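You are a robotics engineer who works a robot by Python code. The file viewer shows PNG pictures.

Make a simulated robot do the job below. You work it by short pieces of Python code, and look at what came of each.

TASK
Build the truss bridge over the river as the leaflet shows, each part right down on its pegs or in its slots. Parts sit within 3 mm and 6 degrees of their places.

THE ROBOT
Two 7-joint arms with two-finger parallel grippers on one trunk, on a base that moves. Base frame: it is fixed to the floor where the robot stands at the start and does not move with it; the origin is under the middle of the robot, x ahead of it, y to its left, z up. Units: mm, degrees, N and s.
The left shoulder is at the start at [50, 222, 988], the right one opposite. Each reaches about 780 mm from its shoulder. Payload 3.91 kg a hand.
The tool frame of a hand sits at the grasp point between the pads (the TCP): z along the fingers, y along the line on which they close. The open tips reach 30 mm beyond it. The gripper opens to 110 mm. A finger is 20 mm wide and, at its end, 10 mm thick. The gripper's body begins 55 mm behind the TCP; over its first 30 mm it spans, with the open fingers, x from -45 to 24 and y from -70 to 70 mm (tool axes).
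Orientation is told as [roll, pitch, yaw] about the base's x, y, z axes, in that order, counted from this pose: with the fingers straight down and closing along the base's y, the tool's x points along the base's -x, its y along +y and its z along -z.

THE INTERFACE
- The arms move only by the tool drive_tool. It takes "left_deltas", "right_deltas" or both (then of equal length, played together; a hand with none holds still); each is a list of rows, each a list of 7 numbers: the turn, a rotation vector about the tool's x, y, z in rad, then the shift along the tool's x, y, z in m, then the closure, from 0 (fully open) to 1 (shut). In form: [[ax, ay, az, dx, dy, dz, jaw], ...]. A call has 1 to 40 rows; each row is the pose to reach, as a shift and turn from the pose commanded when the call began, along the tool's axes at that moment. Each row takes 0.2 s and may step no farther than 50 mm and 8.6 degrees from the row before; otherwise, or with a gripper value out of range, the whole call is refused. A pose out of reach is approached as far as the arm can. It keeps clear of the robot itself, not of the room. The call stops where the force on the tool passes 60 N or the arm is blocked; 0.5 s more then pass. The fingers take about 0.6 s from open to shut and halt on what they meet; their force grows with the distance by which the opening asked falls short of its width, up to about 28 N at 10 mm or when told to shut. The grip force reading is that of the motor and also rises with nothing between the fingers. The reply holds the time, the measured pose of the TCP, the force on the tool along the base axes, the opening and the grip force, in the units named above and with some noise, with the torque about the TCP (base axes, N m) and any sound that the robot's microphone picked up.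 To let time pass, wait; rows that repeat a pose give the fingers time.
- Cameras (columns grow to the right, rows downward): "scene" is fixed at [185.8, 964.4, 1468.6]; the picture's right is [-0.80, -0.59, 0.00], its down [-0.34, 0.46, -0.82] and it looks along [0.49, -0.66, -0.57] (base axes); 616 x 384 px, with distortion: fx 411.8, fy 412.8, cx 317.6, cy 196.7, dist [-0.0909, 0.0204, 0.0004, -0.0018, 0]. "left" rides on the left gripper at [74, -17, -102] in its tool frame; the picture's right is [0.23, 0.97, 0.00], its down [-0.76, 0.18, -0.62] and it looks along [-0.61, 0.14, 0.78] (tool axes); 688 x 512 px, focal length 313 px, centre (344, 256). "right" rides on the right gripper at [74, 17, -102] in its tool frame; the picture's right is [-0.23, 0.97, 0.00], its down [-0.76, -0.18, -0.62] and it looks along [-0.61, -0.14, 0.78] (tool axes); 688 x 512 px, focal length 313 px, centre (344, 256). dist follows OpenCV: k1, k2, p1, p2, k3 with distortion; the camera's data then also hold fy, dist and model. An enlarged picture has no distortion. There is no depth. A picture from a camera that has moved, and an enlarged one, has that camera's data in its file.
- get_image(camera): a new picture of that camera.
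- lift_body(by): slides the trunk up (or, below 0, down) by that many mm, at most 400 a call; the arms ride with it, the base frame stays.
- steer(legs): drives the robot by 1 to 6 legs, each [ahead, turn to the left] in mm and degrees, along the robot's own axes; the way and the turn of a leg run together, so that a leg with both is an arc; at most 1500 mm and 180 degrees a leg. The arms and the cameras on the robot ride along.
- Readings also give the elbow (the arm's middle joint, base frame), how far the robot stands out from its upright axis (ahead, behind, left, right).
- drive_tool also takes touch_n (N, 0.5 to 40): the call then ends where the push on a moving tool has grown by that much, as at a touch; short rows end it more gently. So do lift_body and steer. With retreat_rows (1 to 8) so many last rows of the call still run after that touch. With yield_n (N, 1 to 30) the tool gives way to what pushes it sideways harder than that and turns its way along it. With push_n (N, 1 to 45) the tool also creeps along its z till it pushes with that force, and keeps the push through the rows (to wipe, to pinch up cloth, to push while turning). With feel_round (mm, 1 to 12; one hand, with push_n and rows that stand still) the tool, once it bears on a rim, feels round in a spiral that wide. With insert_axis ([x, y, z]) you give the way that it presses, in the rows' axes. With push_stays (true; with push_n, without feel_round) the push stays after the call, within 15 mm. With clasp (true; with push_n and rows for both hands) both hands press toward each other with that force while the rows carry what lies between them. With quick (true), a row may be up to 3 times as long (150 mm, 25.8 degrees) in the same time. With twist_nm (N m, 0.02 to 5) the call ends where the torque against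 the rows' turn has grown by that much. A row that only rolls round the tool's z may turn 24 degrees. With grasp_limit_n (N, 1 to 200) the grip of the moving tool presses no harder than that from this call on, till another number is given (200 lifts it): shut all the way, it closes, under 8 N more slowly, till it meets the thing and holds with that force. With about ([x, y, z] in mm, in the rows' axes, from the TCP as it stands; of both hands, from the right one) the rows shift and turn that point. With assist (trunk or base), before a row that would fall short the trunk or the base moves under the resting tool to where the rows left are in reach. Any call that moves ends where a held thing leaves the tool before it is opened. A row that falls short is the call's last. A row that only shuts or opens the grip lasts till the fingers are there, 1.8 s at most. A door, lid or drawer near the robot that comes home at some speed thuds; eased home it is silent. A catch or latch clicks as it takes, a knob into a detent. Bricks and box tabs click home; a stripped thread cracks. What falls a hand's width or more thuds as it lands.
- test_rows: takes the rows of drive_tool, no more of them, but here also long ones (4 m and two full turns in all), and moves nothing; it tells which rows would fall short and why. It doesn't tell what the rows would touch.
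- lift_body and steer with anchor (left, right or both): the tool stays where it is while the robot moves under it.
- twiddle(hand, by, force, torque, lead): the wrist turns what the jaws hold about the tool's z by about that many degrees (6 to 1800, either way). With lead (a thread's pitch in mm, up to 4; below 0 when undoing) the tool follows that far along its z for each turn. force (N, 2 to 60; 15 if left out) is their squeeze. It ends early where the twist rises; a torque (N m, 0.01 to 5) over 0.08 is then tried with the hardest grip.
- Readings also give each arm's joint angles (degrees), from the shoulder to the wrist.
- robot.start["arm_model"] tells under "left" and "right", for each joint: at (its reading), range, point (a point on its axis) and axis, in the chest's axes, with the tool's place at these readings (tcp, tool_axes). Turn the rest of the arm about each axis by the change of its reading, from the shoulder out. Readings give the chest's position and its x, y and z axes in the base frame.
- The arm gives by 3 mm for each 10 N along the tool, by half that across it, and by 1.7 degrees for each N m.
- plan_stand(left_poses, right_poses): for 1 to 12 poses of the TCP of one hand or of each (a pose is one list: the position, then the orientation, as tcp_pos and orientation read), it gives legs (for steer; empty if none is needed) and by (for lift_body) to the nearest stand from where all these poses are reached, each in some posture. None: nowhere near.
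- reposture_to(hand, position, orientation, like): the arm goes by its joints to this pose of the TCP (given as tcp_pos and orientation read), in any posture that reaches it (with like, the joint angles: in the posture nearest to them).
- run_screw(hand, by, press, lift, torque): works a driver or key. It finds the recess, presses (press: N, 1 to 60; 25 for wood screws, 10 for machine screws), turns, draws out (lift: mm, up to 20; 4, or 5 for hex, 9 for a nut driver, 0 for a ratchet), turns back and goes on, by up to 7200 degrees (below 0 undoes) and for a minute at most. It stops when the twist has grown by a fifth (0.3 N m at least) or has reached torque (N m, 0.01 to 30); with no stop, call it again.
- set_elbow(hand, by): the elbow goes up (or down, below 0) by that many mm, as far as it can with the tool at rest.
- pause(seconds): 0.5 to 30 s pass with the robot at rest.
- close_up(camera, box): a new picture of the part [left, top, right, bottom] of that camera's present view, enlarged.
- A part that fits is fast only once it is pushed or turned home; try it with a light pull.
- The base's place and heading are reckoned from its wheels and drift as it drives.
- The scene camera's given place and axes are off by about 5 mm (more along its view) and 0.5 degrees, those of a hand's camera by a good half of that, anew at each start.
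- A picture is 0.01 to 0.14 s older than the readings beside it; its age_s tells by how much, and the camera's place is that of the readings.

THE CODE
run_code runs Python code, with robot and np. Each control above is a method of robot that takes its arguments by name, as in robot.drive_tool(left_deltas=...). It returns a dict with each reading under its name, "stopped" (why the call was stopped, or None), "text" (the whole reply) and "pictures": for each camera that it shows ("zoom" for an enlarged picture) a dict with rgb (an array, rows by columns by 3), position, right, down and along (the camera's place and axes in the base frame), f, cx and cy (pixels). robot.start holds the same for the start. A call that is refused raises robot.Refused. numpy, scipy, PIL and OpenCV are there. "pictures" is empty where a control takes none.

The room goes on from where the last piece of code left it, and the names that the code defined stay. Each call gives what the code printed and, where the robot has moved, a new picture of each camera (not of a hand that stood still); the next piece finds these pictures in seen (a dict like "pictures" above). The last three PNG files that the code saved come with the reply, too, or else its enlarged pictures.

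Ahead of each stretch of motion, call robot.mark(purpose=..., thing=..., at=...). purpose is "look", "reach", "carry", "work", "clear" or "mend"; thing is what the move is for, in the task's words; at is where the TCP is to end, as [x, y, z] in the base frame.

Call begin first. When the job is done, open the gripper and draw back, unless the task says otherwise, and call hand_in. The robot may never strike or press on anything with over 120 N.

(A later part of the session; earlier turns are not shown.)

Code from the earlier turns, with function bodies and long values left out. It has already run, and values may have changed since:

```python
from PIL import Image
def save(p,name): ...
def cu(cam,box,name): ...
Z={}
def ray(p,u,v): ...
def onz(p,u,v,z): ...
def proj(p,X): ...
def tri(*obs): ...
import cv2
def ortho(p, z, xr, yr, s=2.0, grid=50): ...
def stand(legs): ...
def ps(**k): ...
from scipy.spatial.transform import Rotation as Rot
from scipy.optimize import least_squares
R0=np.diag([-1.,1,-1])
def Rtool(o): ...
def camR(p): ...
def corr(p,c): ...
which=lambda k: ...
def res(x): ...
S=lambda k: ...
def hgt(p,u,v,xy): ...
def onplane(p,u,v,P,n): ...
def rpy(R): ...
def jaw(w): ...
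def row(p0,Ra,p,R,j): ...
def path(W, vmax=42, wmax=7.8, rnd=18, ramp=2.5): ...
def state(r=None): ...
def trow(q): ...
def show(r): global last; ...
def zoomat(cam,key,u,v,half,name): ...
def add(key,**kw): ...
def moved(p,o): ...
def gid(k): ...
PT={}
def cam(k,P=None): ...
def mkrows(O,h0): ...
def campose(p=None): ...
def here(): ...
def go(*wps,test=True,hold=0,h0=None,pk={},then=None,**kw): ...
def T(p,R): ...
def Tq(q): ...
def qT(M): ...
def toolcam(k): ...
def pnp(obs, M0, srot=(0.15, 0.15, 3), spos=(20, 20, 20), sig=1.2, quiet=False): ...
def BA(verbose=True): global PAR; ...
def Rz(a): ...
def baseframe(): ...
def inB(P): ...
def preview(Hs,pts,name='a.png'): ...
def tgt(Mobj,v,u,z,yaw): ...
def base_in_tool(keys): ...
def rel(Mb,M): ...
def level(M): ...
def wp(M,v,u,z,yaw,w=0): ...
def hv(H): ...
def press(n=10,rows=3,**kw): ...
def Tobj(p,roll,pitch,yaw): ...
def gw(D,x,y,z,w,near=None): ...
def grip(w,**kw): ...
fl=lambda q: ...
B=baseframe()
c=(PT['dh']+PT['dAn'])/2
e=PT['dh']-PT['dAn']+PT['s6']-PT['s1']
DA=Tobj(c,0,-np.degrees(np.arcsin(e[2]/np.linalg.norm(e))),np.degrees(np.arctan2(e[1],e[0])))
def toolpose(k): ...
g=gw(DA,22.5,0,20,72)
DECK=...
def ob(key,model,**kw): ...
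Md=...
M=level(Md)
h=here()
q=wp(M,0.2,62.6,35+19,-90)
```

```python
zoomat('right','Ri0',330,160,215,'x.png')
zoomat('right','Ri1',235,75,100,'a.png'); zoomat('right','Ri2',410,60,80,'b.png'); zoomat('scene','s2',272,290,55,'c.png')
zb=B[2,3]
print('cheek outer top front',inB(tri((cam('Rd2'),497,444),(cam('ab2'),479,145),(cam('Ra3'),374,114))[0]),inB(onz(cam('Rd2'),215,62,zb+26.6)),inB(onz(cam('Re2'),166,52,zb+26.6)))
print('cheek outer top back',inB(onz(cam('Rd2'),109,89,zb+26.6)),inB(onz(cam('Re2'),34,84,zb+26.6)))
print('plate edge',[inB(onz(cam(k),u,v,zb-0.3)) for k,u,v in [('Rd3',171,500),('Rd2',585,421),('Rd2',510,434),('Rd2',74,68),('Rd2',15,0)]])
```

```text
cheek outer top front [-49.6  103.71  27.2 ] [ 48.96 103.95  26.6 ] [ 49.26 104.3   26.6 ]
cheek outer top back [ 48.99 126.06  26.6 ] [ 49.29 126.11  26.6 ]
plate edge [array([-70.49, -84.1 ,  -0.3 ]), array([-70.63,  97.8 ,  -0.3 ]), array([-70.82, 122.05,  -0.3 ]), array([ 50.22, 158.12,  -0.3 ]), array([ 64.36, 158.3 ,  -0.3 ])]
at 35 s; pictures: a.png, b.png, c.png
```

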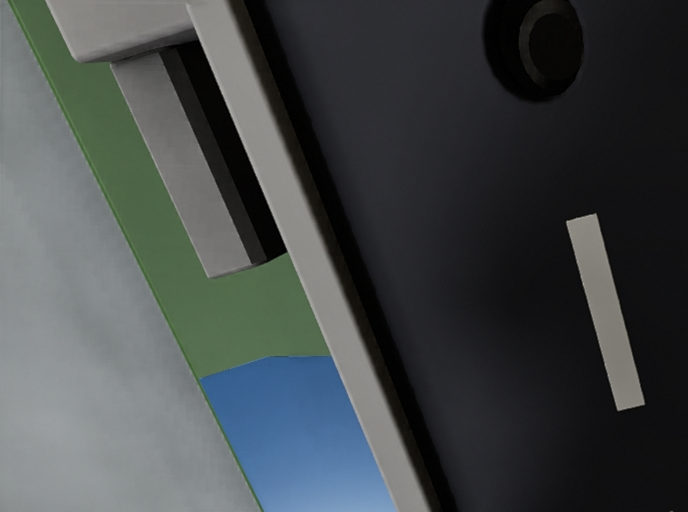

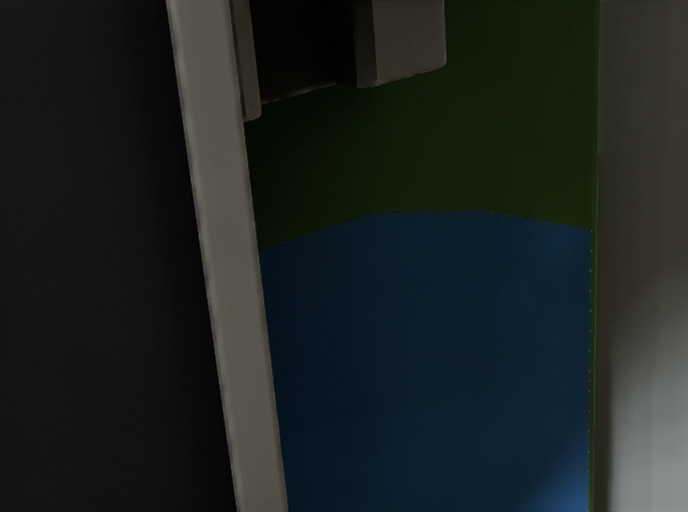

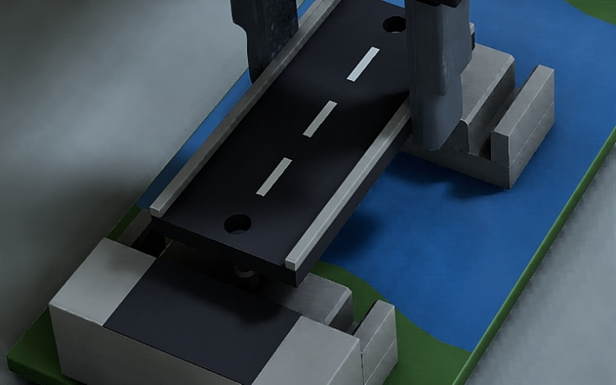

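```python
BASE={n:inB(PT[n]) for n in ['pegA','pegC','a1','a2','a3','a4','a5','a6','a7','a8','a9','c1','c2','c3','c4','c5','c6','c7','c8']}
BASE.update(CnF=(-49.3,103.9,26.8),CfF=(49.2,103.9,26.8),CnB=(-49.3,125.8,26.8),CfB=(49.2,125.8,26.8),AnF=(-49.3,-103.7,26.8),AfF=(49.2,-103.7,26.8),AnB=(-49.3,-125.6,26.8),AfB=(49.2,-125.6,26.8))
def bit(o): return pnp(o,np.linalg.inv(Tq(here()))@B,srot=(.15,.15,.2),spos=(2,2,2),sig=1.5)
Mb=bit(ob('Ri1',BASE,pegC=(556,44),c2=(76,62),CnB=(110,65),CnF=(209,278))+ob('Ri2',BASE,CfF=(446,66)))
g=lambda k:cv2.cvtColor(Z[k]['rgb'],cv2.COLOR_RGB2GRAY).astype(np.float32)[80:410,280:400]
print('slip',cv2.phaseCorrelate(g('Rh1'),g('Ri0')))
print('deck in base',rel(Mb,Md)); Hv=B@np.linalg.inv(Mb); print('tool by vision',qT(Hv),here()); print(BASE['pegC'],BASE['pegA'])
A=np.linalg.inv(Mb)@Md
for n,uv in (('hn',(237,224.5)),('hf',(394.5,24))):
    P=(A@np.r_[DECK[n],1])[:3]; print(n,P,inB(onz(cam('s2'),*uv,P[2]+B[2,3])))
```

```text
pnp dx [ 0.24 -0.84  0.8  -0.05  0.04  0.04] sd [0.16 0.09 0.37 0.15 0.14 0.07] res px [-0.8  3.5 -1.2  0.2  0.2 -4.   2.4  1.6 -0.2 -1.2]
slip ((-0.032216895084431485, 0.01076722073230485), 0.8267092363922685)
deck in base [  0.22  63.26  52.43   0.07   0.25 -90.21]
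tool by vision [593.81 538.99 921.3    0.03   0.22 -79.74] [594.2  538.28 922.07  -0.01   0.17 -79.69   0.  ]
[ -0.16 115.67  34.25] [  -0.16 -115.41   34.24]
hn [  0.41 116.01  52.66] [  2.2  114.62  52.66]
hf [ 0.03 10.51 52.2 ] [ 2.12  8.5  52.2 ]
at 35 s; pictures: none, as the robot has not moved
```

```python
M=level(Md); q=wp(M,0,62.9,33,-90); print(q)
robot.mark(purpose='carry',thing='first road deck',at=fl(q))
r=go(wp(M,0,62.9,47,-90),q,h0=hv(Hv),pk=dict(vmax=4,rnd=1,ramp=1.5),hold=1,touch_n=5)
```

```text
[593.73 538.68 901.96   0.     0.   -79.53   0.  ]
8 rows stopped: None | t 36.3 | p [594.5, 538.8, 902.9] o [-0.1, 0.0, -79.6] | F [0.0, 0.1, -0.1] T [0.0, -0.05, -0.01] | w 55.3 g 27.5 | j [88.7, 43.3, -92.5, 76.0, -90.1, 86.4, 3.8] el [645.7, 254.7, 1109.1]
    right joints allow a turn about the tool's z of [170.0, -170.0]
    by camera [592.41 537.72 904.15] [ -0.     0.19 -79.69]
at 36 s; pictures: scene, right
```

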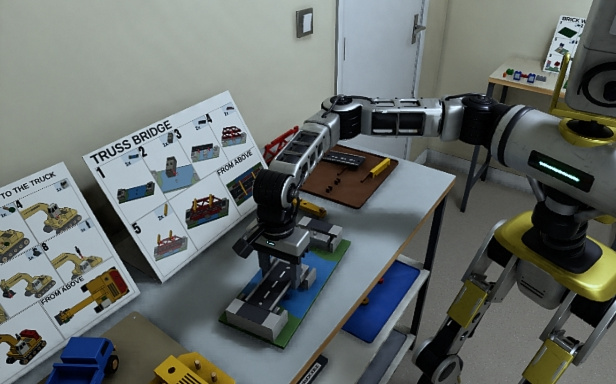

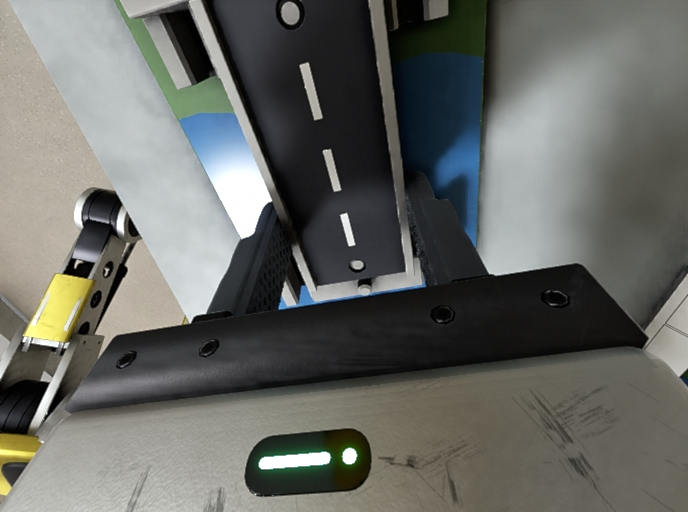

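```python
robot.mark(purpose='work',thing='first road deck (press it down on its pegs)',at=[593.7,538.7,903])
press(9)
zoomat('right','Rj0',330,160,215,'a.png'); zoomat('scene','s3',272,290,55,'b.png'); zoomat('scene','s4',344,162,36,'c.png')
C=cam('deckB')
for z in (857,858,859,860): P=onz(C,450,205.5,z); print('B near hole',P,np.linalg.norm(P-PT['dBf']))
# fit the deck model to the triangulated points (x toward the robot)
def fitobj(pairs,obs,M0):
    def M(x): return M0@T(x[:3],Rot.from_rotvec(np.radians(x[3:])).as_matrix())
    def res(x):
        A=M(x); f=lambda P:A[:3,:3]@np.array(P,float)+A[:3,3]
        return np.concatenate([(f(P)-X)/0.5 for P,X in pairs]+[(proj(cam(k),f(P))-uv)/1.2 for k,uv,P in obs]+[x/[20,20,20,.5,5,10]])
    s=least_squares(res,np.zeros(6)); print('fit',s.x,s.fun.round(1)); return M(s.x)
DB=fitobj([(DECK['hn'],PT['dBf']),(DECK['k2'],PT['kB1']),(DECK['k1'],PT['kB2']),(DECK['k4'],PT['kB3'])],
  ob('deckB',DECK,hn=(156.5,151),hf=(450,205.5),s1=(194,158),s2=(242,166),s3=(276,173),s4=(325,182),s5=(359,189),s6=(409,197),k3=(512,163)),Tobj([784,16,854.5],0,-4.6,-173.5))
print(gw(DB,0,0,20,72,-170),gw(DB,15,0,20,72,-170))
```

```text
stopped: None | t 37.1 | p [594.3, 539.0, 902.7] o [0.1, -0.1, -79.5] | F [0.4, -0.9, 8.7] T [0.0, 0.07, -0.06] | w 55.3 g 27.7 | j [88.6, 43.0, -92.5, 75.6, -90.1, 86.6, 3.4] el [645.1, 255.9, 1111.5]
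    left_mean force [-0.15, -0.13, 0.2]
    right_mean force [0.24, -0.73, 6.47]
    right joints allow a turn about the tool's z of [160.0, -170.0]
    by camera [592.05 538.93 902.62] [  0.07  -0.04 -79.44]
B near hole [733.54   7.4  857.  ] 103.98021128952212
B near hole [732.66   8.96 858.  ] 104.70760888689829
B near hole [731.78  10.52 859.  ] 105.46990282842258
B near hole [730.9   12.08 860.  ] 106.2663421375248
fit [ 0.47 -1.64  0.9   0.27 -0.26 -0.55] [-1.1  1.5  1.   0.1 -1.1  0.5  1.2 -2.2  0.1 -0.6  0.7 -0.3  0.   0.1 -0.6  0.1  0.1 -0.1 -0.   0.6 -0.2  0.  -0.4  0.1  0.  -0.4  0.1  0.7  0.4 -0.2  0.
 -0.1  0.   0.5 -0.1 -0.1]
[ 785.09   17.87  875.36    0.31   -4.86 -174.05   72.  ] [ 770.23   16.32  876.64    0.31   -4.86 -174.05   72.  ]
at 37 s; pictures: scene, a.png, b.png, c.png
```

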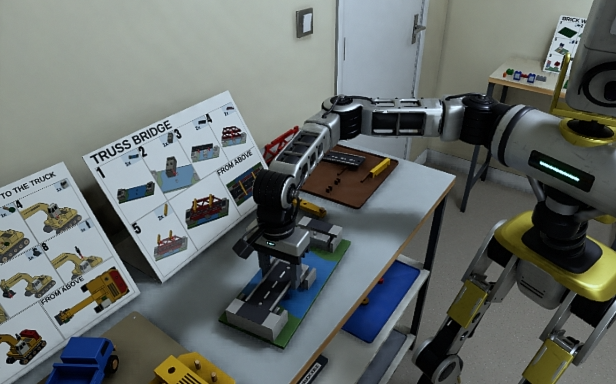

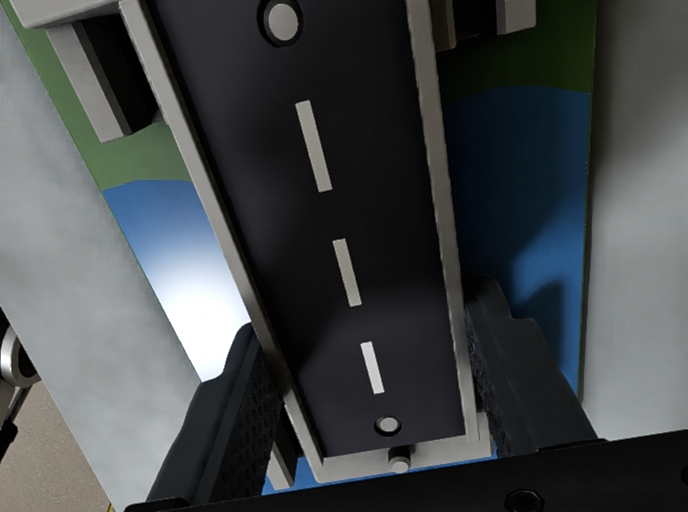

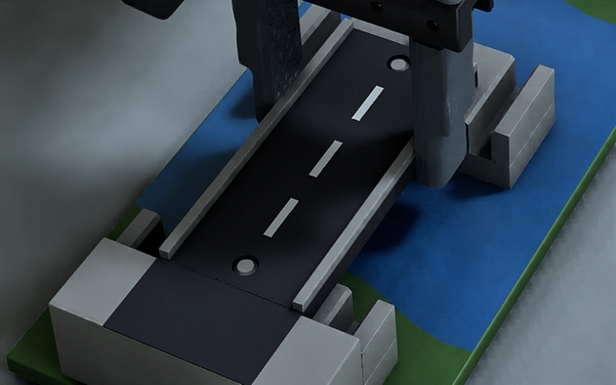

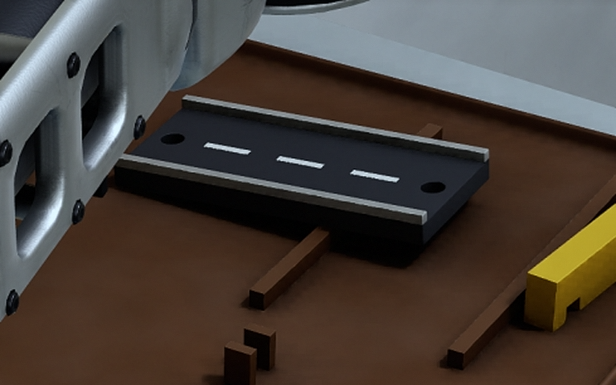

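```python
h=here()
robot.mark(purpose='clear',thing='first road deck',at=[float(h[0]),float(h[1]),960])
grip(72)
g1=gw(DB,6,0,92,72,-170); g2=gw(DB,6,0,52,72,-170)
robot.mark(purpose='reach',thing='second road deck',at=fl(gw(DB,6,0,20,72)))
go((h[0],h[1],962,h[5],72),g1,g2,hold=1,pk=dict(rnd=15))
zoomat('right','Rk1',335,150,190,'a.png')
```

```text
stopped: None | t 38.1 | p [594.6, 540.0, 902.2] o [0.1, -0.1, -79.3] | F [-0.7, -0.7, 0.5] T [-0.03, 0.01, 0.03] | w 72.4 g 0.0 | j [88.6, 42.9, -92.5, 75.5, -90.2, 86.5, 3.3] el [646.2, 257.3, 1109.9]
    left_mean force [-0.22, 0.01, -0.18]
    right_mean force [0.19, -0.5, 0.7]
    right joints allow a turn about the tool's z of [170.0, -170.0]
20 rows stopped: None | t 42.5 | p [781.4, 16.8, 905.9] o [0.7, -4.9, -174.0] | F [-1.0, -0.5, -0.7] T [-0.02, 0.01, 0.01] | w 72.4 g 0.0 | j [91.2, 130.6, -94.2, 98.8, -89.1, 91.3, 33.7] el [561.9, -147.3, 1108.9]
    right joints allow a turn about the tool's z of [130.0, -200.0]
    by camera [778.9   17.19 906.07] [   0.62   -4.78 -174.08]
at 43 s; pictures: scene, right, a.png
```

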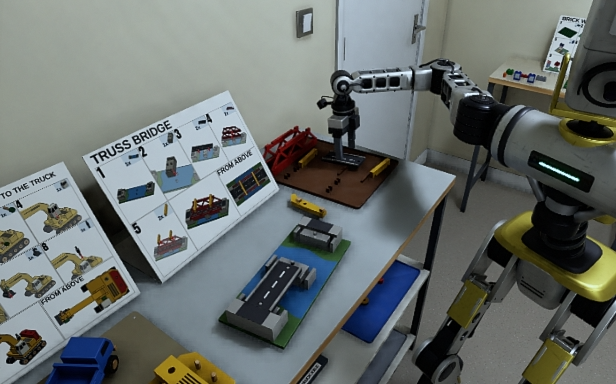

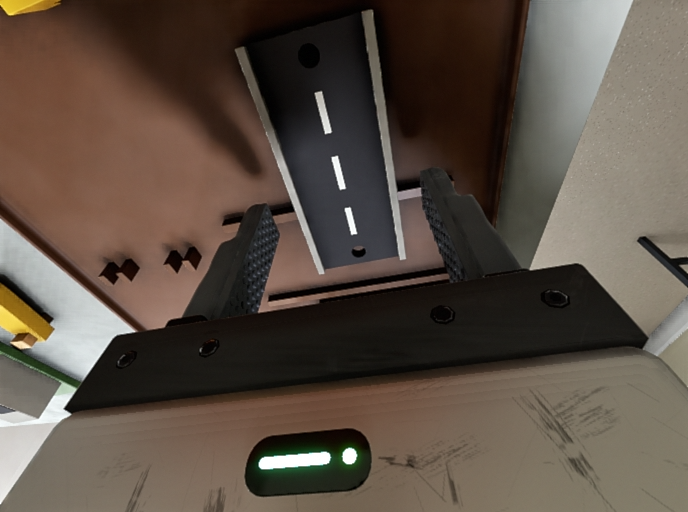

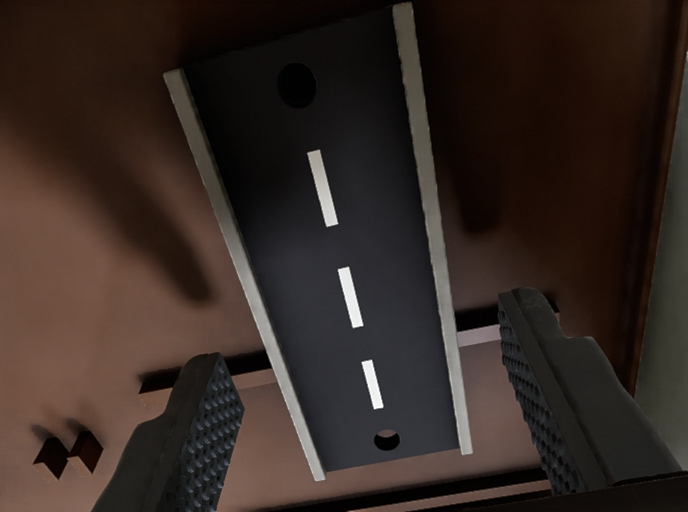

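```python
H=Tq(here())
Mk=pnp(ob('Rk1',DECK,hn=(296.5,85),s1=(313,151),s2=(332.5,225.5),s3=(343.5,268),s4=(358.5,326.5),s5=(367,361),s6=(379,408),hf=(387,440),k1=(163,74),k2=(315,481),k3=(472,453),k4=(411,2)),np.linalg.inv(H)@DB,srot=(.5,.5,.5),spos=(3,3,2))
DB2=H@Mk; g=gw(DB2,6,0,20,72); print(g,gw(DB,6,0,20,72))
if np.linalg.norm(g[:3]-gw(DB,6,0,20,72)[:3])<4:
    robot.mark(purpose='reach',thing='second road deck',at=fl(g))
    go(g,hold=1,then=0,pk=dict(vmax=12,ramp=1.5))
    zoomat('right','Rl1',330,160,215,'a.png')
```

```text
pnp dx [-0.76 -0.77  0.08 -0.12  0.26  0.04] sd [0.12 0.11 0.38 0.44 0.32 0.11] res px [ 0.5  0.9  0.7  1.  -0.4 -1.1 -0.1  1.  -0.6 -0.6 -0.1  0.5 -0.4 -0.4 -0.1  0.3  0.2 -1.   0.8 -0.2  0.4  0.3 -0.7 -0.4]
[ 779.73   18.04  875.87    0.19   -4.6  -174.01   72.  ] [ 779.15   17.25  875.87    0.31   -4.86 -174.05   72.  ]
7 rows stopped: None | t 44.7 | p [780.4, 18.0, 876.5] o [-0.1, -4.8, -174.0] | F [-0.7, -0.4, -0.7] T [-0.02, 0.0, 0.03] | w 55.0 g 27.8 | j [92.3, 130.3, -99.4, 98.2, -90.0, 86.6, 33.3] el [563.7, -145.9, 1102.4]
    left_mean force [-0.09, -0.32, 0.18]
    right_mean force [-0.17, 0.11, 0.08]
    right joints allow a turn about the tool's z of [140.0, -200.0]
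    by camera [779.66  17.2  876.11] [   0.03   -4.62 -173.97]
at 45 s; pictures: scene, right, a.png
```

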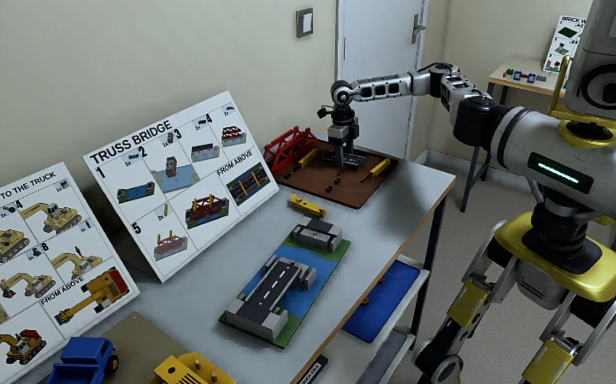

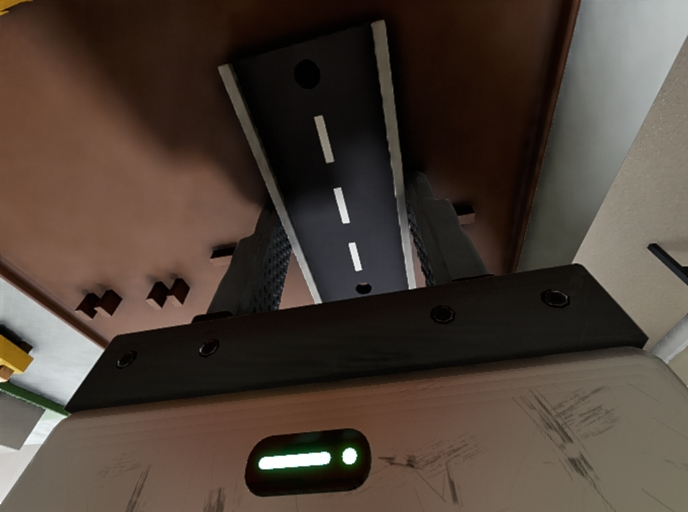

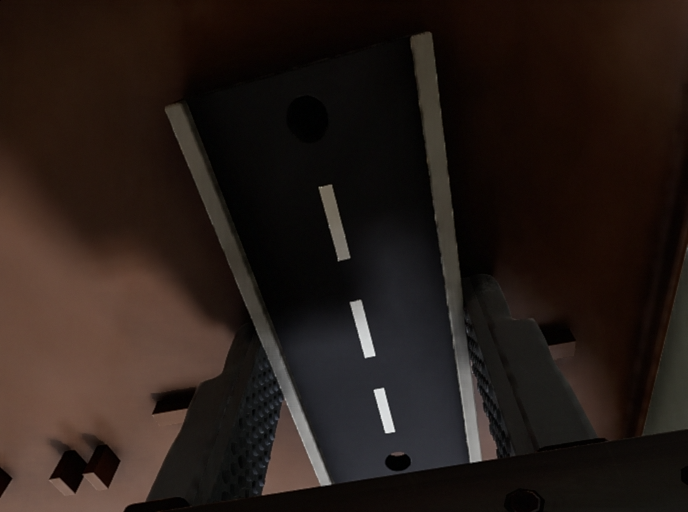

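```python
Md=pnp(ob('Rl1',DECK,hn=(307,118),s1=(325.5,185.5),s2=(344.5,260),s3=(355,301),s4=(370,356.5),s5=(379,389),s6=(390.5,432),hf=(398,461),k1=(164,107),k4=(431,32)),T([6,0,20],R0),srot=(.3,1,.3))
M=level(Md); h=here()
q=wp(M,0,-62.6,35+19,-90); print(q)
robot.mark(purpose='carry',thing='second road deck',at=fl(wp(M,0,-62.6,35,-90)))
go((h[0],h[1],948,0,-3.5,h[5],0),q+[3,-10,28,0,0,0,0],q,hold=1,pk=dict(rnd=15))
zoomat('right','Rm0',330,160,215,'a.png'); zoomat('right','Rm1',305,100,135,'b.png'); zoomat('scene','s5',305,248,45,'c.png')
```

```text
pnp dx [ 0.35 -0.19  0.02 -0.    0.36 -0.03] sd [0.12 0.12 0.33 0.3  0.36 0.13] res px [ 0.5  1.2 -0.2  1.1 -0.2 -1.6  0.8  0.7  0.1 -0.6 -0.1  0.2 -0.3 -0.3  0.1  0.4 -0.1 -0.6 -0.3 -0.6]
[613.14 432.05 923.56   0.     0.   -79.55   0.  ]
19 rows stopped: None | t 48.9 | p [615.4, 432.6, 919.0] o [0.2, -0.2, -79.5] | F [0.3, 0.6, -0.5] T [0.0, -0.03, -0.03] | w 55.0 g 28.2 | j [87.5, 64.1, -88.0, 100.9, -91.2, 90.2, 7.7] el [686.0, 152.3, 1113.3]
    right joints allow a turn about the tool's z of [160.0, -180.0]
    by camera [613.23 433.25 920.59] [  0.16  -0.1  -79.59]
at 49 s; pictures: scene, right, a.png, b.png, c.png
```

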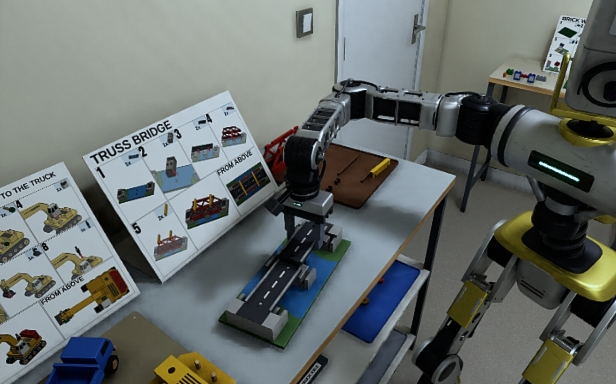

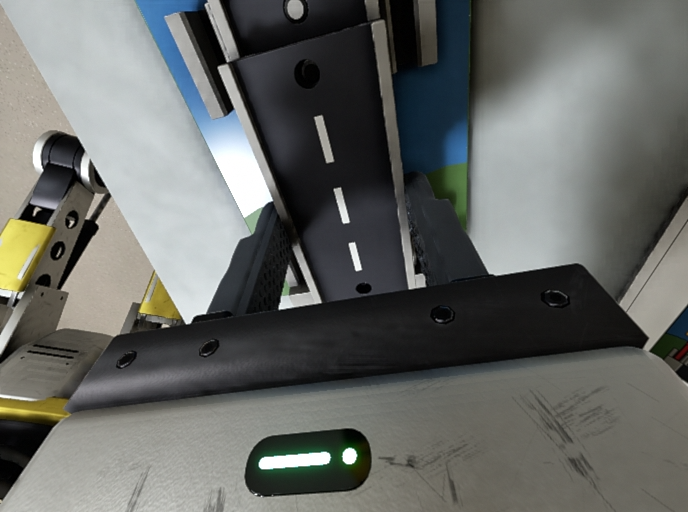

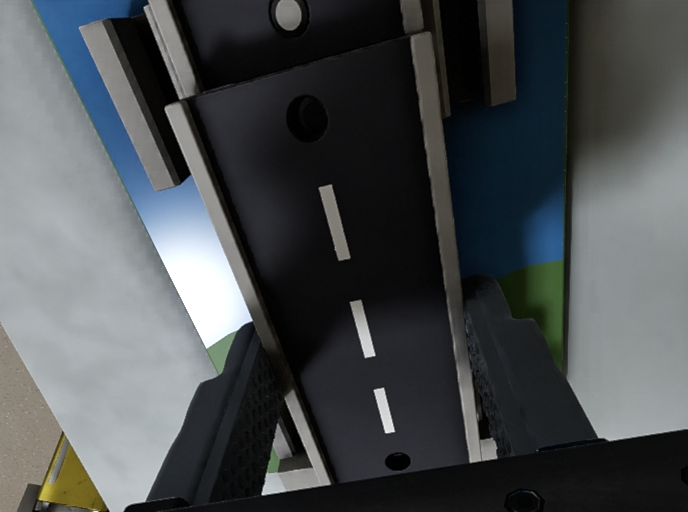

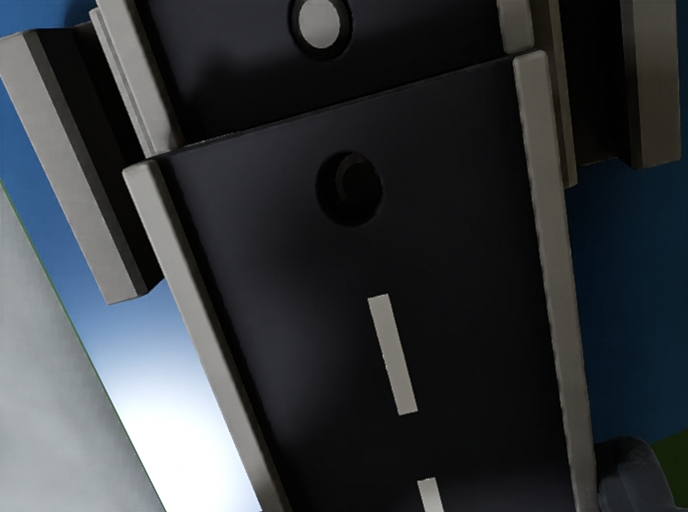

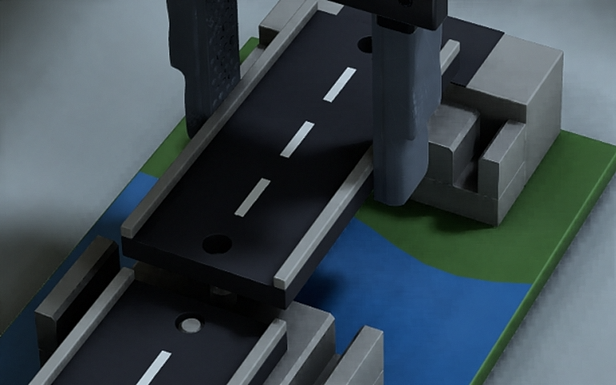

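```python
BASE.update(PnC=(-49.4,19.15,26.8),PnA=(-49.4,-18.55,26.8),PfC=(49.4,19.15,26.8),PfA=(49.4,-18.55,26.8),ppC=(0,10.3,34.2),ppA=(0,-9.7,34.2))
Mb=bit(ob('Rm0',BASE,PnC=(79,26))+ob('Rm1',BASE,PnA=(107,304),PfA=(680,161),ppC=(319,23),ppA=(363,183)))
print('deck in base',rel(Mb,Md)); Hv=B@np.linalg.inv(Mb); print('tool by vision',qT(Hv),here())
A=np.linalg.inv(Mb)@Md
for n,uv in (('hn',(217,244.5)),('s6',(350,68))):
    P=(A@np.r_[DECK[n],1])[:3]; print(n,P,inB(onz(cam('s5'),*uv,P[2]+B[2,3])))
print('peg',inB(onz(cam('s5'),190,325,34.2+B[2,3])))
```

```text
pnp dx [ 1.   -1.29 -0.69  0.01  0.02 -0.16] sd [0.14 0.12 0.43 0.15 0.14 0.12] res px [ 0.2 -0.1  1.2  0.9  0.2 -0.6  0.7 -1.2 -2.2  1.3]
deck in base [  0.53 -60.71  50.93   0.2    0.2  -89.84]
tool by vision [613.25 434.05 920.5    0.2   -0.16 -79.39] [614.31 432.92 919.79   0.18  -0.15 -79.55   0.  ]
hn [ 0.38 -7.96 51.11] [ 0.99 -8.09 51.11]
s6 [  0.63 -99.46  50.9 ] [   2.33 -100.68   50.9 ]
peg [ 0.87 10.29 34.2 ]
at 49 s; pictures: none, as the robot has not moved
```

```python
M=level(Md); q=wp(M,-0.1,-62.6,33,-90); print(q)
robot.mark(purpose='carry',thing='second road deck',at=fl(q))
r=go(wp(M,-0.1,-62.6,48,-90),q,h0=hv(Hv),pk=dict(vmax=4,rnd=1,ramp=1.5),hold=1,touch_n=5)
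```

```text
[613.04 432.03 902.56   0.     0.   -79.55   0.  ]
8 rows stopped: None | t 50.7 | p [614.6, 429.8, 904.5] o [0.0, 0.0, -80.0] | F [-0.4, 0.6, 3.4] T [-0.13, -0.11, 0.0] | w 55.0 g 28.4 | j [85.5, 64.6, -88.6, 101.4, -92.4, 87.8, 8.3] el [685.6, 149.8, 1104.9]
    right joints allow a turn about the tool's z of [160.0, -180.0]
    by camera [613.59 430.26 905.11] [  0.1    0.13 -80.01]
at 51 s; pictures: scene, right
```

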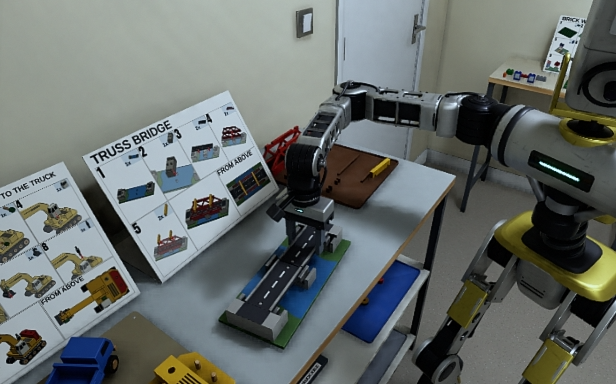

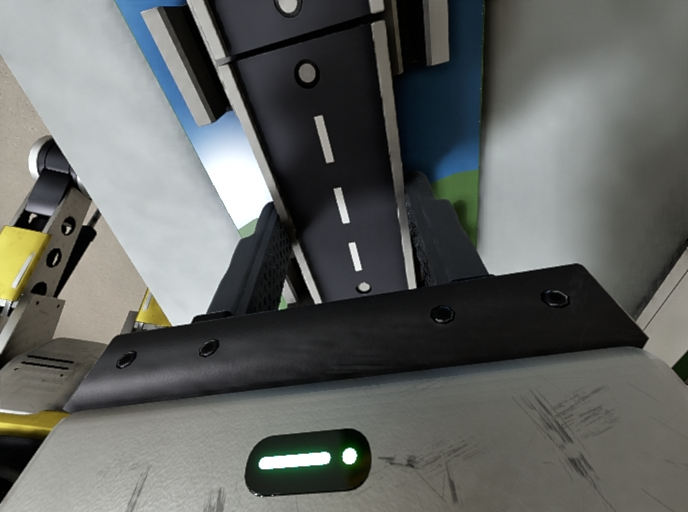

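```python
robot.mark(purpose='work',thing='second road deck (press it down on its pegs)',at=[613.5,431,904])
press(9)
zoomat('right','Rn0',330,160,215,'a.png'); zoomat('scene','s6',305,248,45,'b.png'); zoomat('scene','s7',292,150,42,'c.png')
```

```text
stopped: None | t 51.5 | p [614.6, 429.8, 904.5] o [0.1, 0.0, -80.0] | F [-0.2, -0.7, 9.2] T [-0.18, -0.09, 0.03] | w 55.0 g 27.8 | j [85.5, 64.5, -88.6, 101.3, -92.5, 87.7, 8.3] el [685.6, 149.8, 1104.9]
    left_mean force [0.1, -0.05, -0.12]
    right_mean force [0.51, -0.22, 6.93]
    right joints allow a turn about the tool's z of [160.0, -180.0]
    by camera [613.55 430.26 905.11] [  0.14   0.12 -80.01]
at 52 s; pictures: scene, a.png, b.png, c.png
```

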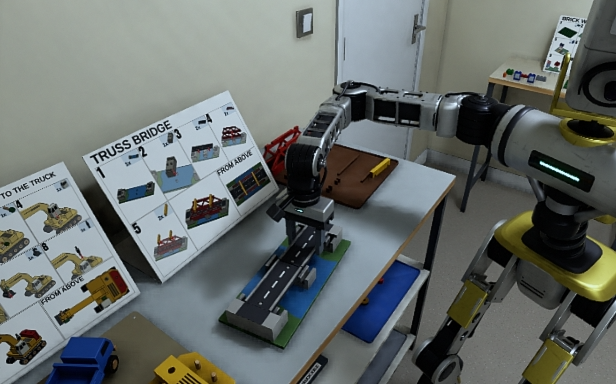

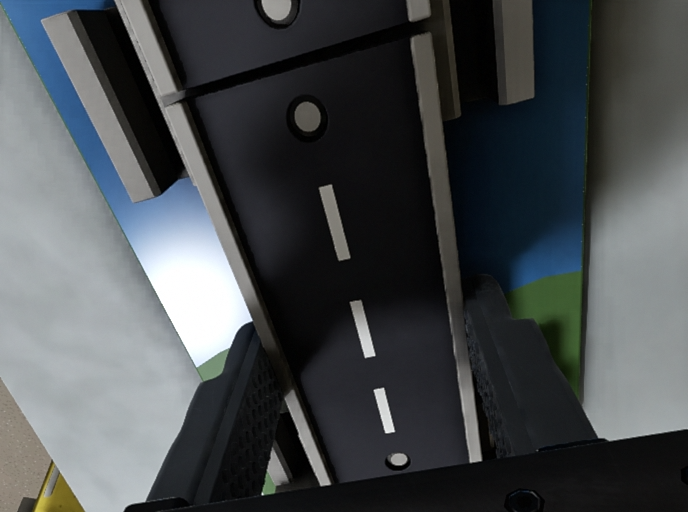

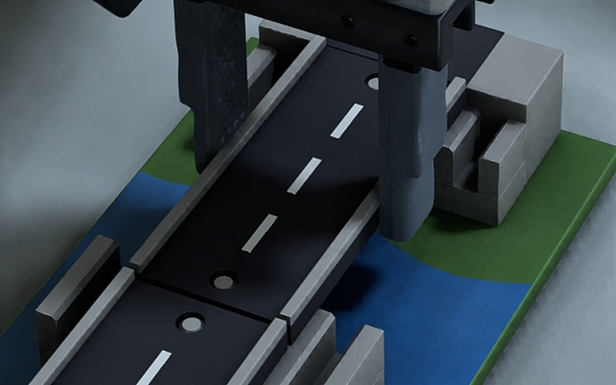

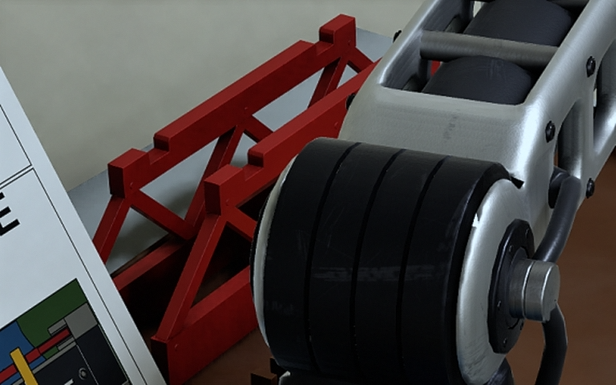

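```python
zt=842.1
a=onz(cam('tr1'),567,80,zt); b=onz(cam('tr1'),175,379,zt); print('truss1 near face bottom',a,b,np.linalg.norm(a-b))
e=(b-a)/np.linalg.norm(b-a); n=np.array([e[1],-e[0],0]); print('dir',np.degrees(np.arctan2(e[1],e[0])))
zs=[]
for k,u,v in [('tr1',236,124),('tr1',260,105),('tr1',288,87),('tr2',339,76),('tr2',311,97),('tr2',286,113)]:
    P=onplane(cam(k),u,v,a,n); zs.append(P[2]); print(P,(P-(a+b)/2)@e)
ztop=np.mean(zs)
tp=[onz(cam(k),u,v,ztop) for k,u,v in [('tr1',217,118),('tr1',236,124),('tr2',339,76),('tr2',319,70),('tr1',99,98),('tr1',117,103),('tr2',226,60),('tr2',207,54)]]
TRS=[]
for q in (tp[:4],tp[4:]):
    e=q[2]+q[3]-q[0]-q[1]; TRS.append(Tobj(np.mean(q,0),0,0,np.degrees(np.arctan2(e[1],e[0])))); print(gw(TRS[-1],0,0,10,24),np.linalg.norm(e)/2)
zb=B[2,3]
print('slot',[inB(onplane(cam('spier'),u,v,(B@[0,19.15,0,1])[:3],B[:3,1])) for u,v in [(395,312),(432,323),(432,280),(439,276),(395,266),(390,260),(103,207),(138,220),(141,174),(96,157),(460,286),(462,372)]])
print('leaflet foot',onz(cam('tray'),137,267,839),'top',[onplane(cam('full'),233,96,np.array([0,y,0.]),np.array([0,1.,0])) for y in (262,272)])
print('plate centre',B[:3,3])
```

```text
truss1 near face bottom [922.61 -35.54 842.1 ] [900.7  212.74 842.1 ] 249.25185567922287
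dir 95.0431879853253
[904.34 171.46 917.01] 83.17862149539029
[905.54 157.9  917.84] 69.56513643231128
[906.95 141.93 917.35] 53.53337301864104
[918.99   5.49 917.03] -83.4359824247159
[917.45  22.92 916.47] -65.93635605867718
[916.11  38.18 916.94] -50.61814823271886
[915.54  88.74 927.11   0.     0.   -84.87  24.  ] 166.78600608716343
[955.1  100.5  927.11   0.     0.   -85.78  24.  ] 166.35515609983688
slot [array([-32.57,  19.15,  11.94]), array([-41.86,  19.15,  12.63]), array([-42.16,  19.15,  26.17]), array([-43.93,  19.15,  28.17]), array([-32.99,  19.15,  26.48]), array([-31.78,  19.15,  27.81]), array([43.26, 19.15, 12.27]), array([33.92, 19.15, 12.09]), array([31.99, 19.15, 27.38]), array([43.86, 19.15, 27.77]), array([-49.08,  19.15,  27.36]), array([-49.11,  19.15,   0.4 ])]
leaflet foot [847.45 249.12 839.  ] top [array([ 988.9 ,  262.  , 1105.75]), array([ 977.58,  272.  , 1110.95])]
plate centre [600.6  499.14 849.57]
at 52 s; pictures: none, as the robot has not moved
```

```python
h=here()
robot.mark(purpose='clear',thing='second road deck',at=[float(h[0]),float(h[1]),970])
grip(68)
robot.mark(purpose='reach',thing='first truss',at=fl(gw(TRS[0],0,0,10,24)))
go((h[0],h[1],972,h[5],68),gw(TRS[0],0,0,72,24),gw(TRS[0],0,0,44,24),hold=1,pk=dict(rnd=15))
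zoomat('right','Ro1',335,160,215,'a.png'); zoomat('scene','s8',292,148,42,'b.png')
```

```text
stopped: None | t 52.6 | p [614.9, 430.0, 904.5] o [0.1, 0.0, -80.0] | F [0.2, -0.8, 0.1] T [-0.03, 0.03, -0.01] | w 68.5 g 0.2 | j [85.5, 64.6, -88.5, 101.4, -92.5, 87.8, 8.3] el [685.6, 149.8, 1104.9]
    left_mean force [-0.1, 0.28, 0.14]
    right_mean force [0.12, 0.14, -0.01]
    right joints allow a turn about the tool's z of [160.0, -180.0]
17 rows stopped: None | t 56.1 | p [918.2, 89.4, 954.5] o [-0.4, 0.1, -84.7] | F [0.2, -0.5, 0.3] T [0.0, -0.01, 0.02] | w 25.2 g 0.0 | j [90.0, 101.5, -83.7, 59.9, -93.0, 95.7, -65.6] el [659.5, -35.6, 1117.5]
    right joints allow a turn about the tool's z of [230.0, -100.0]
    by camera [917.18  89.24 955.63] [ -0.23   0.26 -84.7 ]
at 56 s; pictures: scene, right, a.png, b.png
```

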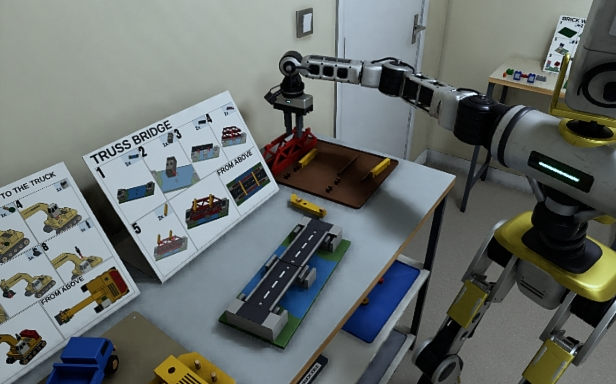

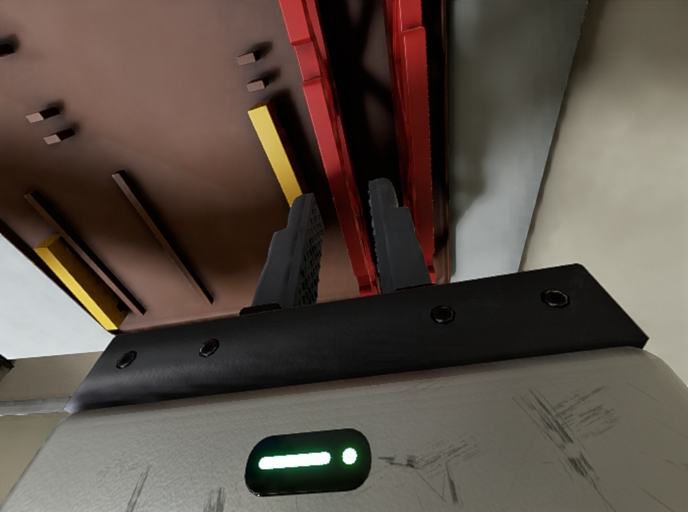

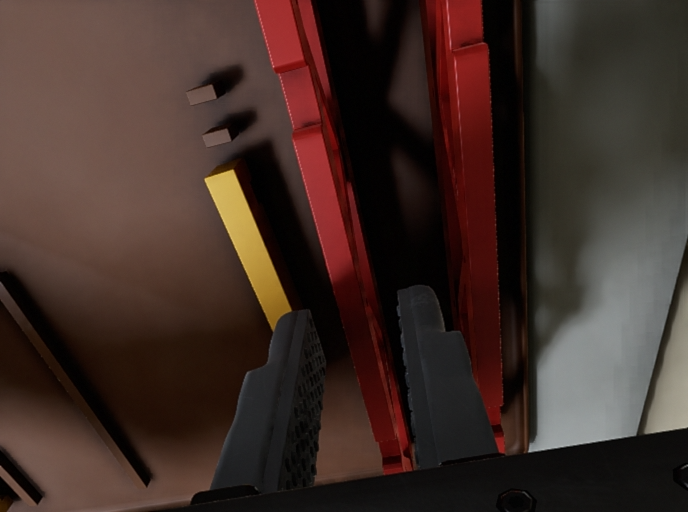

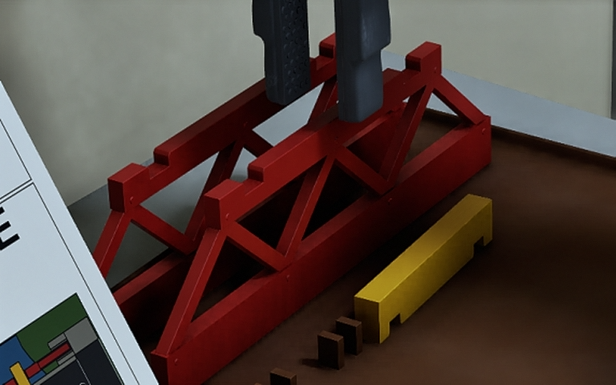

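```python
zoomat('right','Ro2',355,65,87,'a.png'); zoomat('right','Ro3',365,240,87,'b.png')
def wire(k,segs,name,C=None,gain=1.0):
    C=C or cam(k); im=np.clip(255*(Z[k]['rgb']/255.)**(1/gain),0,255).astype(np.uint8); im=cv2.resize(im,None,fx=2,fy=2,interpolation=cv2.INTER_CUBIC)
    for a,b in segs:
        P=np.linspace(a,b,max(int(np.linalg.norm(np.array(a)-b)/1.5),2))
        for u,v in proj(C,P):
            if -5<u<700 and -5<v<520: cv2.circle(im,(int(round((2*u+.5)*8)),int(round((2*v+.5)*8))),8,(0,255,255),-1,cv2.LINE_AA,3)
    Image.fromarray(im).save(name)
H=Tq(here())
for k,u,v in [('Ro1',292,134),('Ro1',320,128),('Ro1',274,67),('Ro1',303,60),('Ro1',376,443),('Ro1',393,441),('Ro1',455,53),('Ro1',488,46),('Ro1',500,406)]:
    C=toolcam(k); Cw=dict(C); Cw['position']=(H@np.r_[C['position'],1])[:3]
    for a_ in('right','down','along'): Cw[a_]=H[:3,:3]@C[a_]
    P=onz(Cw,u,v,917.1); print(P,(np.linalg.inv(TRS[0 if u<420 else 1])@np.r_[P,1])[:3])
```

```text
[907.02 142.19 917.1 ] [-54.01  -3.7   -0.01]
[914.25 142.58 917.1 ] [-53.75   3.53  -0.01]
[905.82 156.41 917.1 ] [-68.27  -3.63  -0.01]
[912.83 156.84 917.1 ] [-68.07   3.39  -0.01]
[916.38  35.73 917.1 ] [52.87 -3.91 -0.01]
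[922.87  35.96 917.1 ] [53.22  2.58 -0.01]
[947.81 153.52 917.1 ] [-53.41  -3.37  -0.01]
[955.28 153.84 917.1 ] [-53.18   4.11  -0.01]
[962.23  47.99 917.1 ] [52.89  3.26 -0.01]
at 56 s; pictures: a.png, b.png
```

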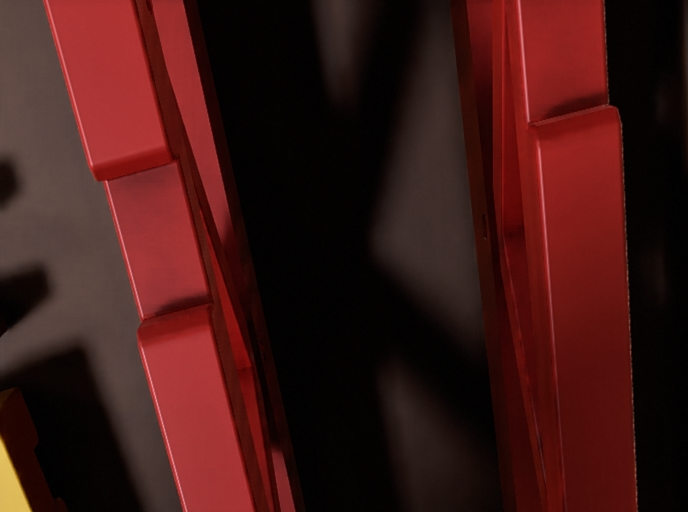

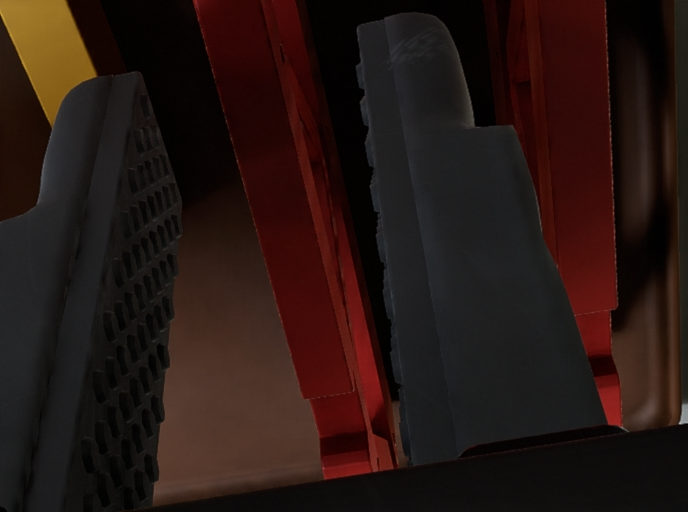

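```python
TRS[0]=TRS[0]@T([-0.4,-0.35,0],Rz(-0.25)); TRS[1]=TRS[1]@T([-0.2,0,0],Rz(-0.3))
g=gw(TRS[0],0,0,11,24)
robot.mark(purpose='reach',thing='first truss',at=fl(g))
go(g,hold=1,then=0,pk=dict(vmax=12,ramp=1.5))
zoomat('right','Rp1',335,160,215,'a.png'); zoomat('scene','s9',292,148,42,'b.png')
```

```text
6 rows stopped: None | t 58.0 | p [914.3, 89.2, 928.1] o [0.1, -0.4, -85.1] | F [0.9, 0.4, 0.4] T [0.0, -0.04, -0.02] | w 7.4 g 28.7 | j [88.1, 102.6, -88.6, 62.4, -89.9, 89.9, -63.7] el [660.3, -40.5, 1119.1]
    left_mean force [0.21, 0.2, -0.13]
    right_mean force [0.08, 0.51, 0.12]
    right joints allow a turn about the tool's z of [230.0, -100.0]
    by camera [913.82  88.82 927.19] [  0.18  -0.34 -85.14]
at 58 s; pictures: scene, right, a.png, b.png
```

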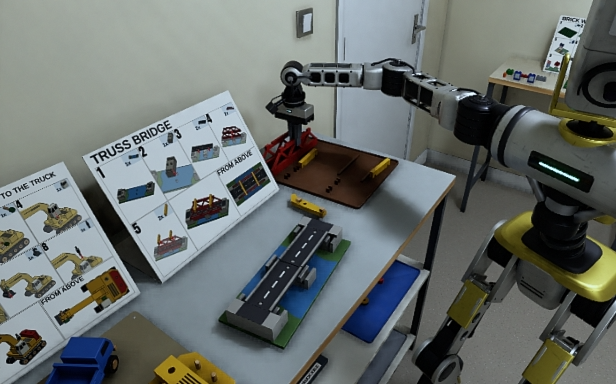

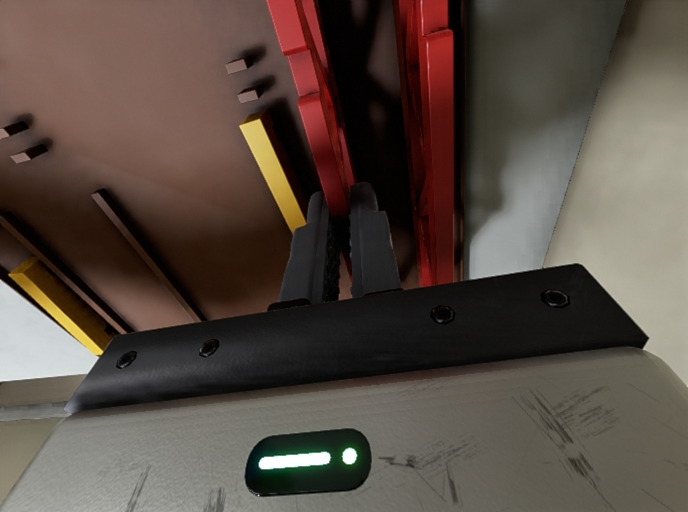

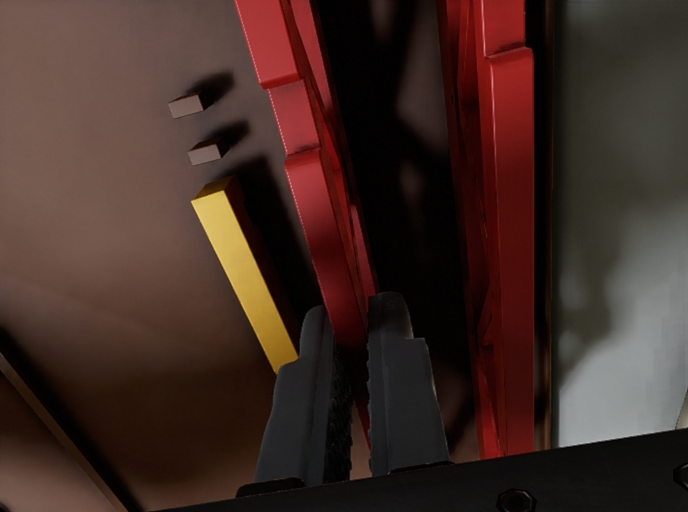

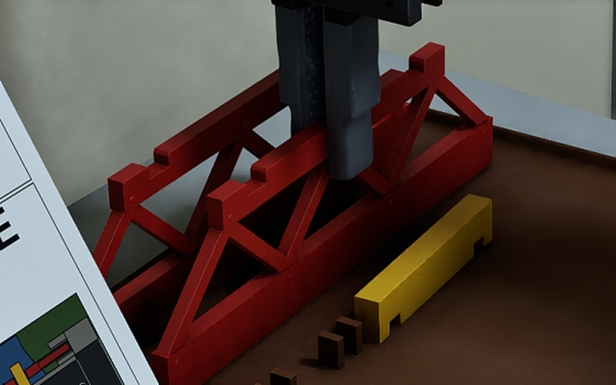

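```python
zoomat('right','Rp2',315,95,110,'x.png')
TR_=dict(n1=(-53.3,-3.8,0),n2=(-53.3,3.8,0))
Mt=T([0,-0.2,10.6],R0@Rot.from_euler('y',0.35,degrees=True).as_matrix())
h=here(); q=wp(Mt,-37.9,0,122,-90); print(q)
robot.mark(purpose='carry',thing='first truss',at=fl(wp(Mt,-37.9,0,87,-90)))
go(h+[-3,0,62,0,0,0,0],np.r_[810,105,1003,h[3:]],q+[8,-10,21,0,0,0,0],q,hold=1,pk=dict(rnd=15))
zoomat('right','Rq2',315,95,110,'a.png'); zoomat('right','Rq1',365,160,215,'b.png'); zoomat('scene','s10',293,265,110,'c.png')
```

```text
[563.51 492.39 982.17  -0.    -0.35 -79.58   0.  ]
19 rows stopped: None | t 62.1 | p [562.6, 493.0, 985.2] o [-0.1, -0.1, -79.9] | F [0.7, 0.5, -1.1] T [0.0, -0.02, 0.0] | w 7.4 g 27.8 | j [88.0, 49.1, -76.4, 91.9, -90.7, 102.2, 13.9] el [663.0, 225.8, 1114.6]
    right joints allow a turn about the tool's z of [150.0, -180.0]
    by camera [562.3  492.14 984.22] [ -0.05  -0.08 -79.85]
at 62 s; pictures: scene, right, a.png, b.png, c.png
```

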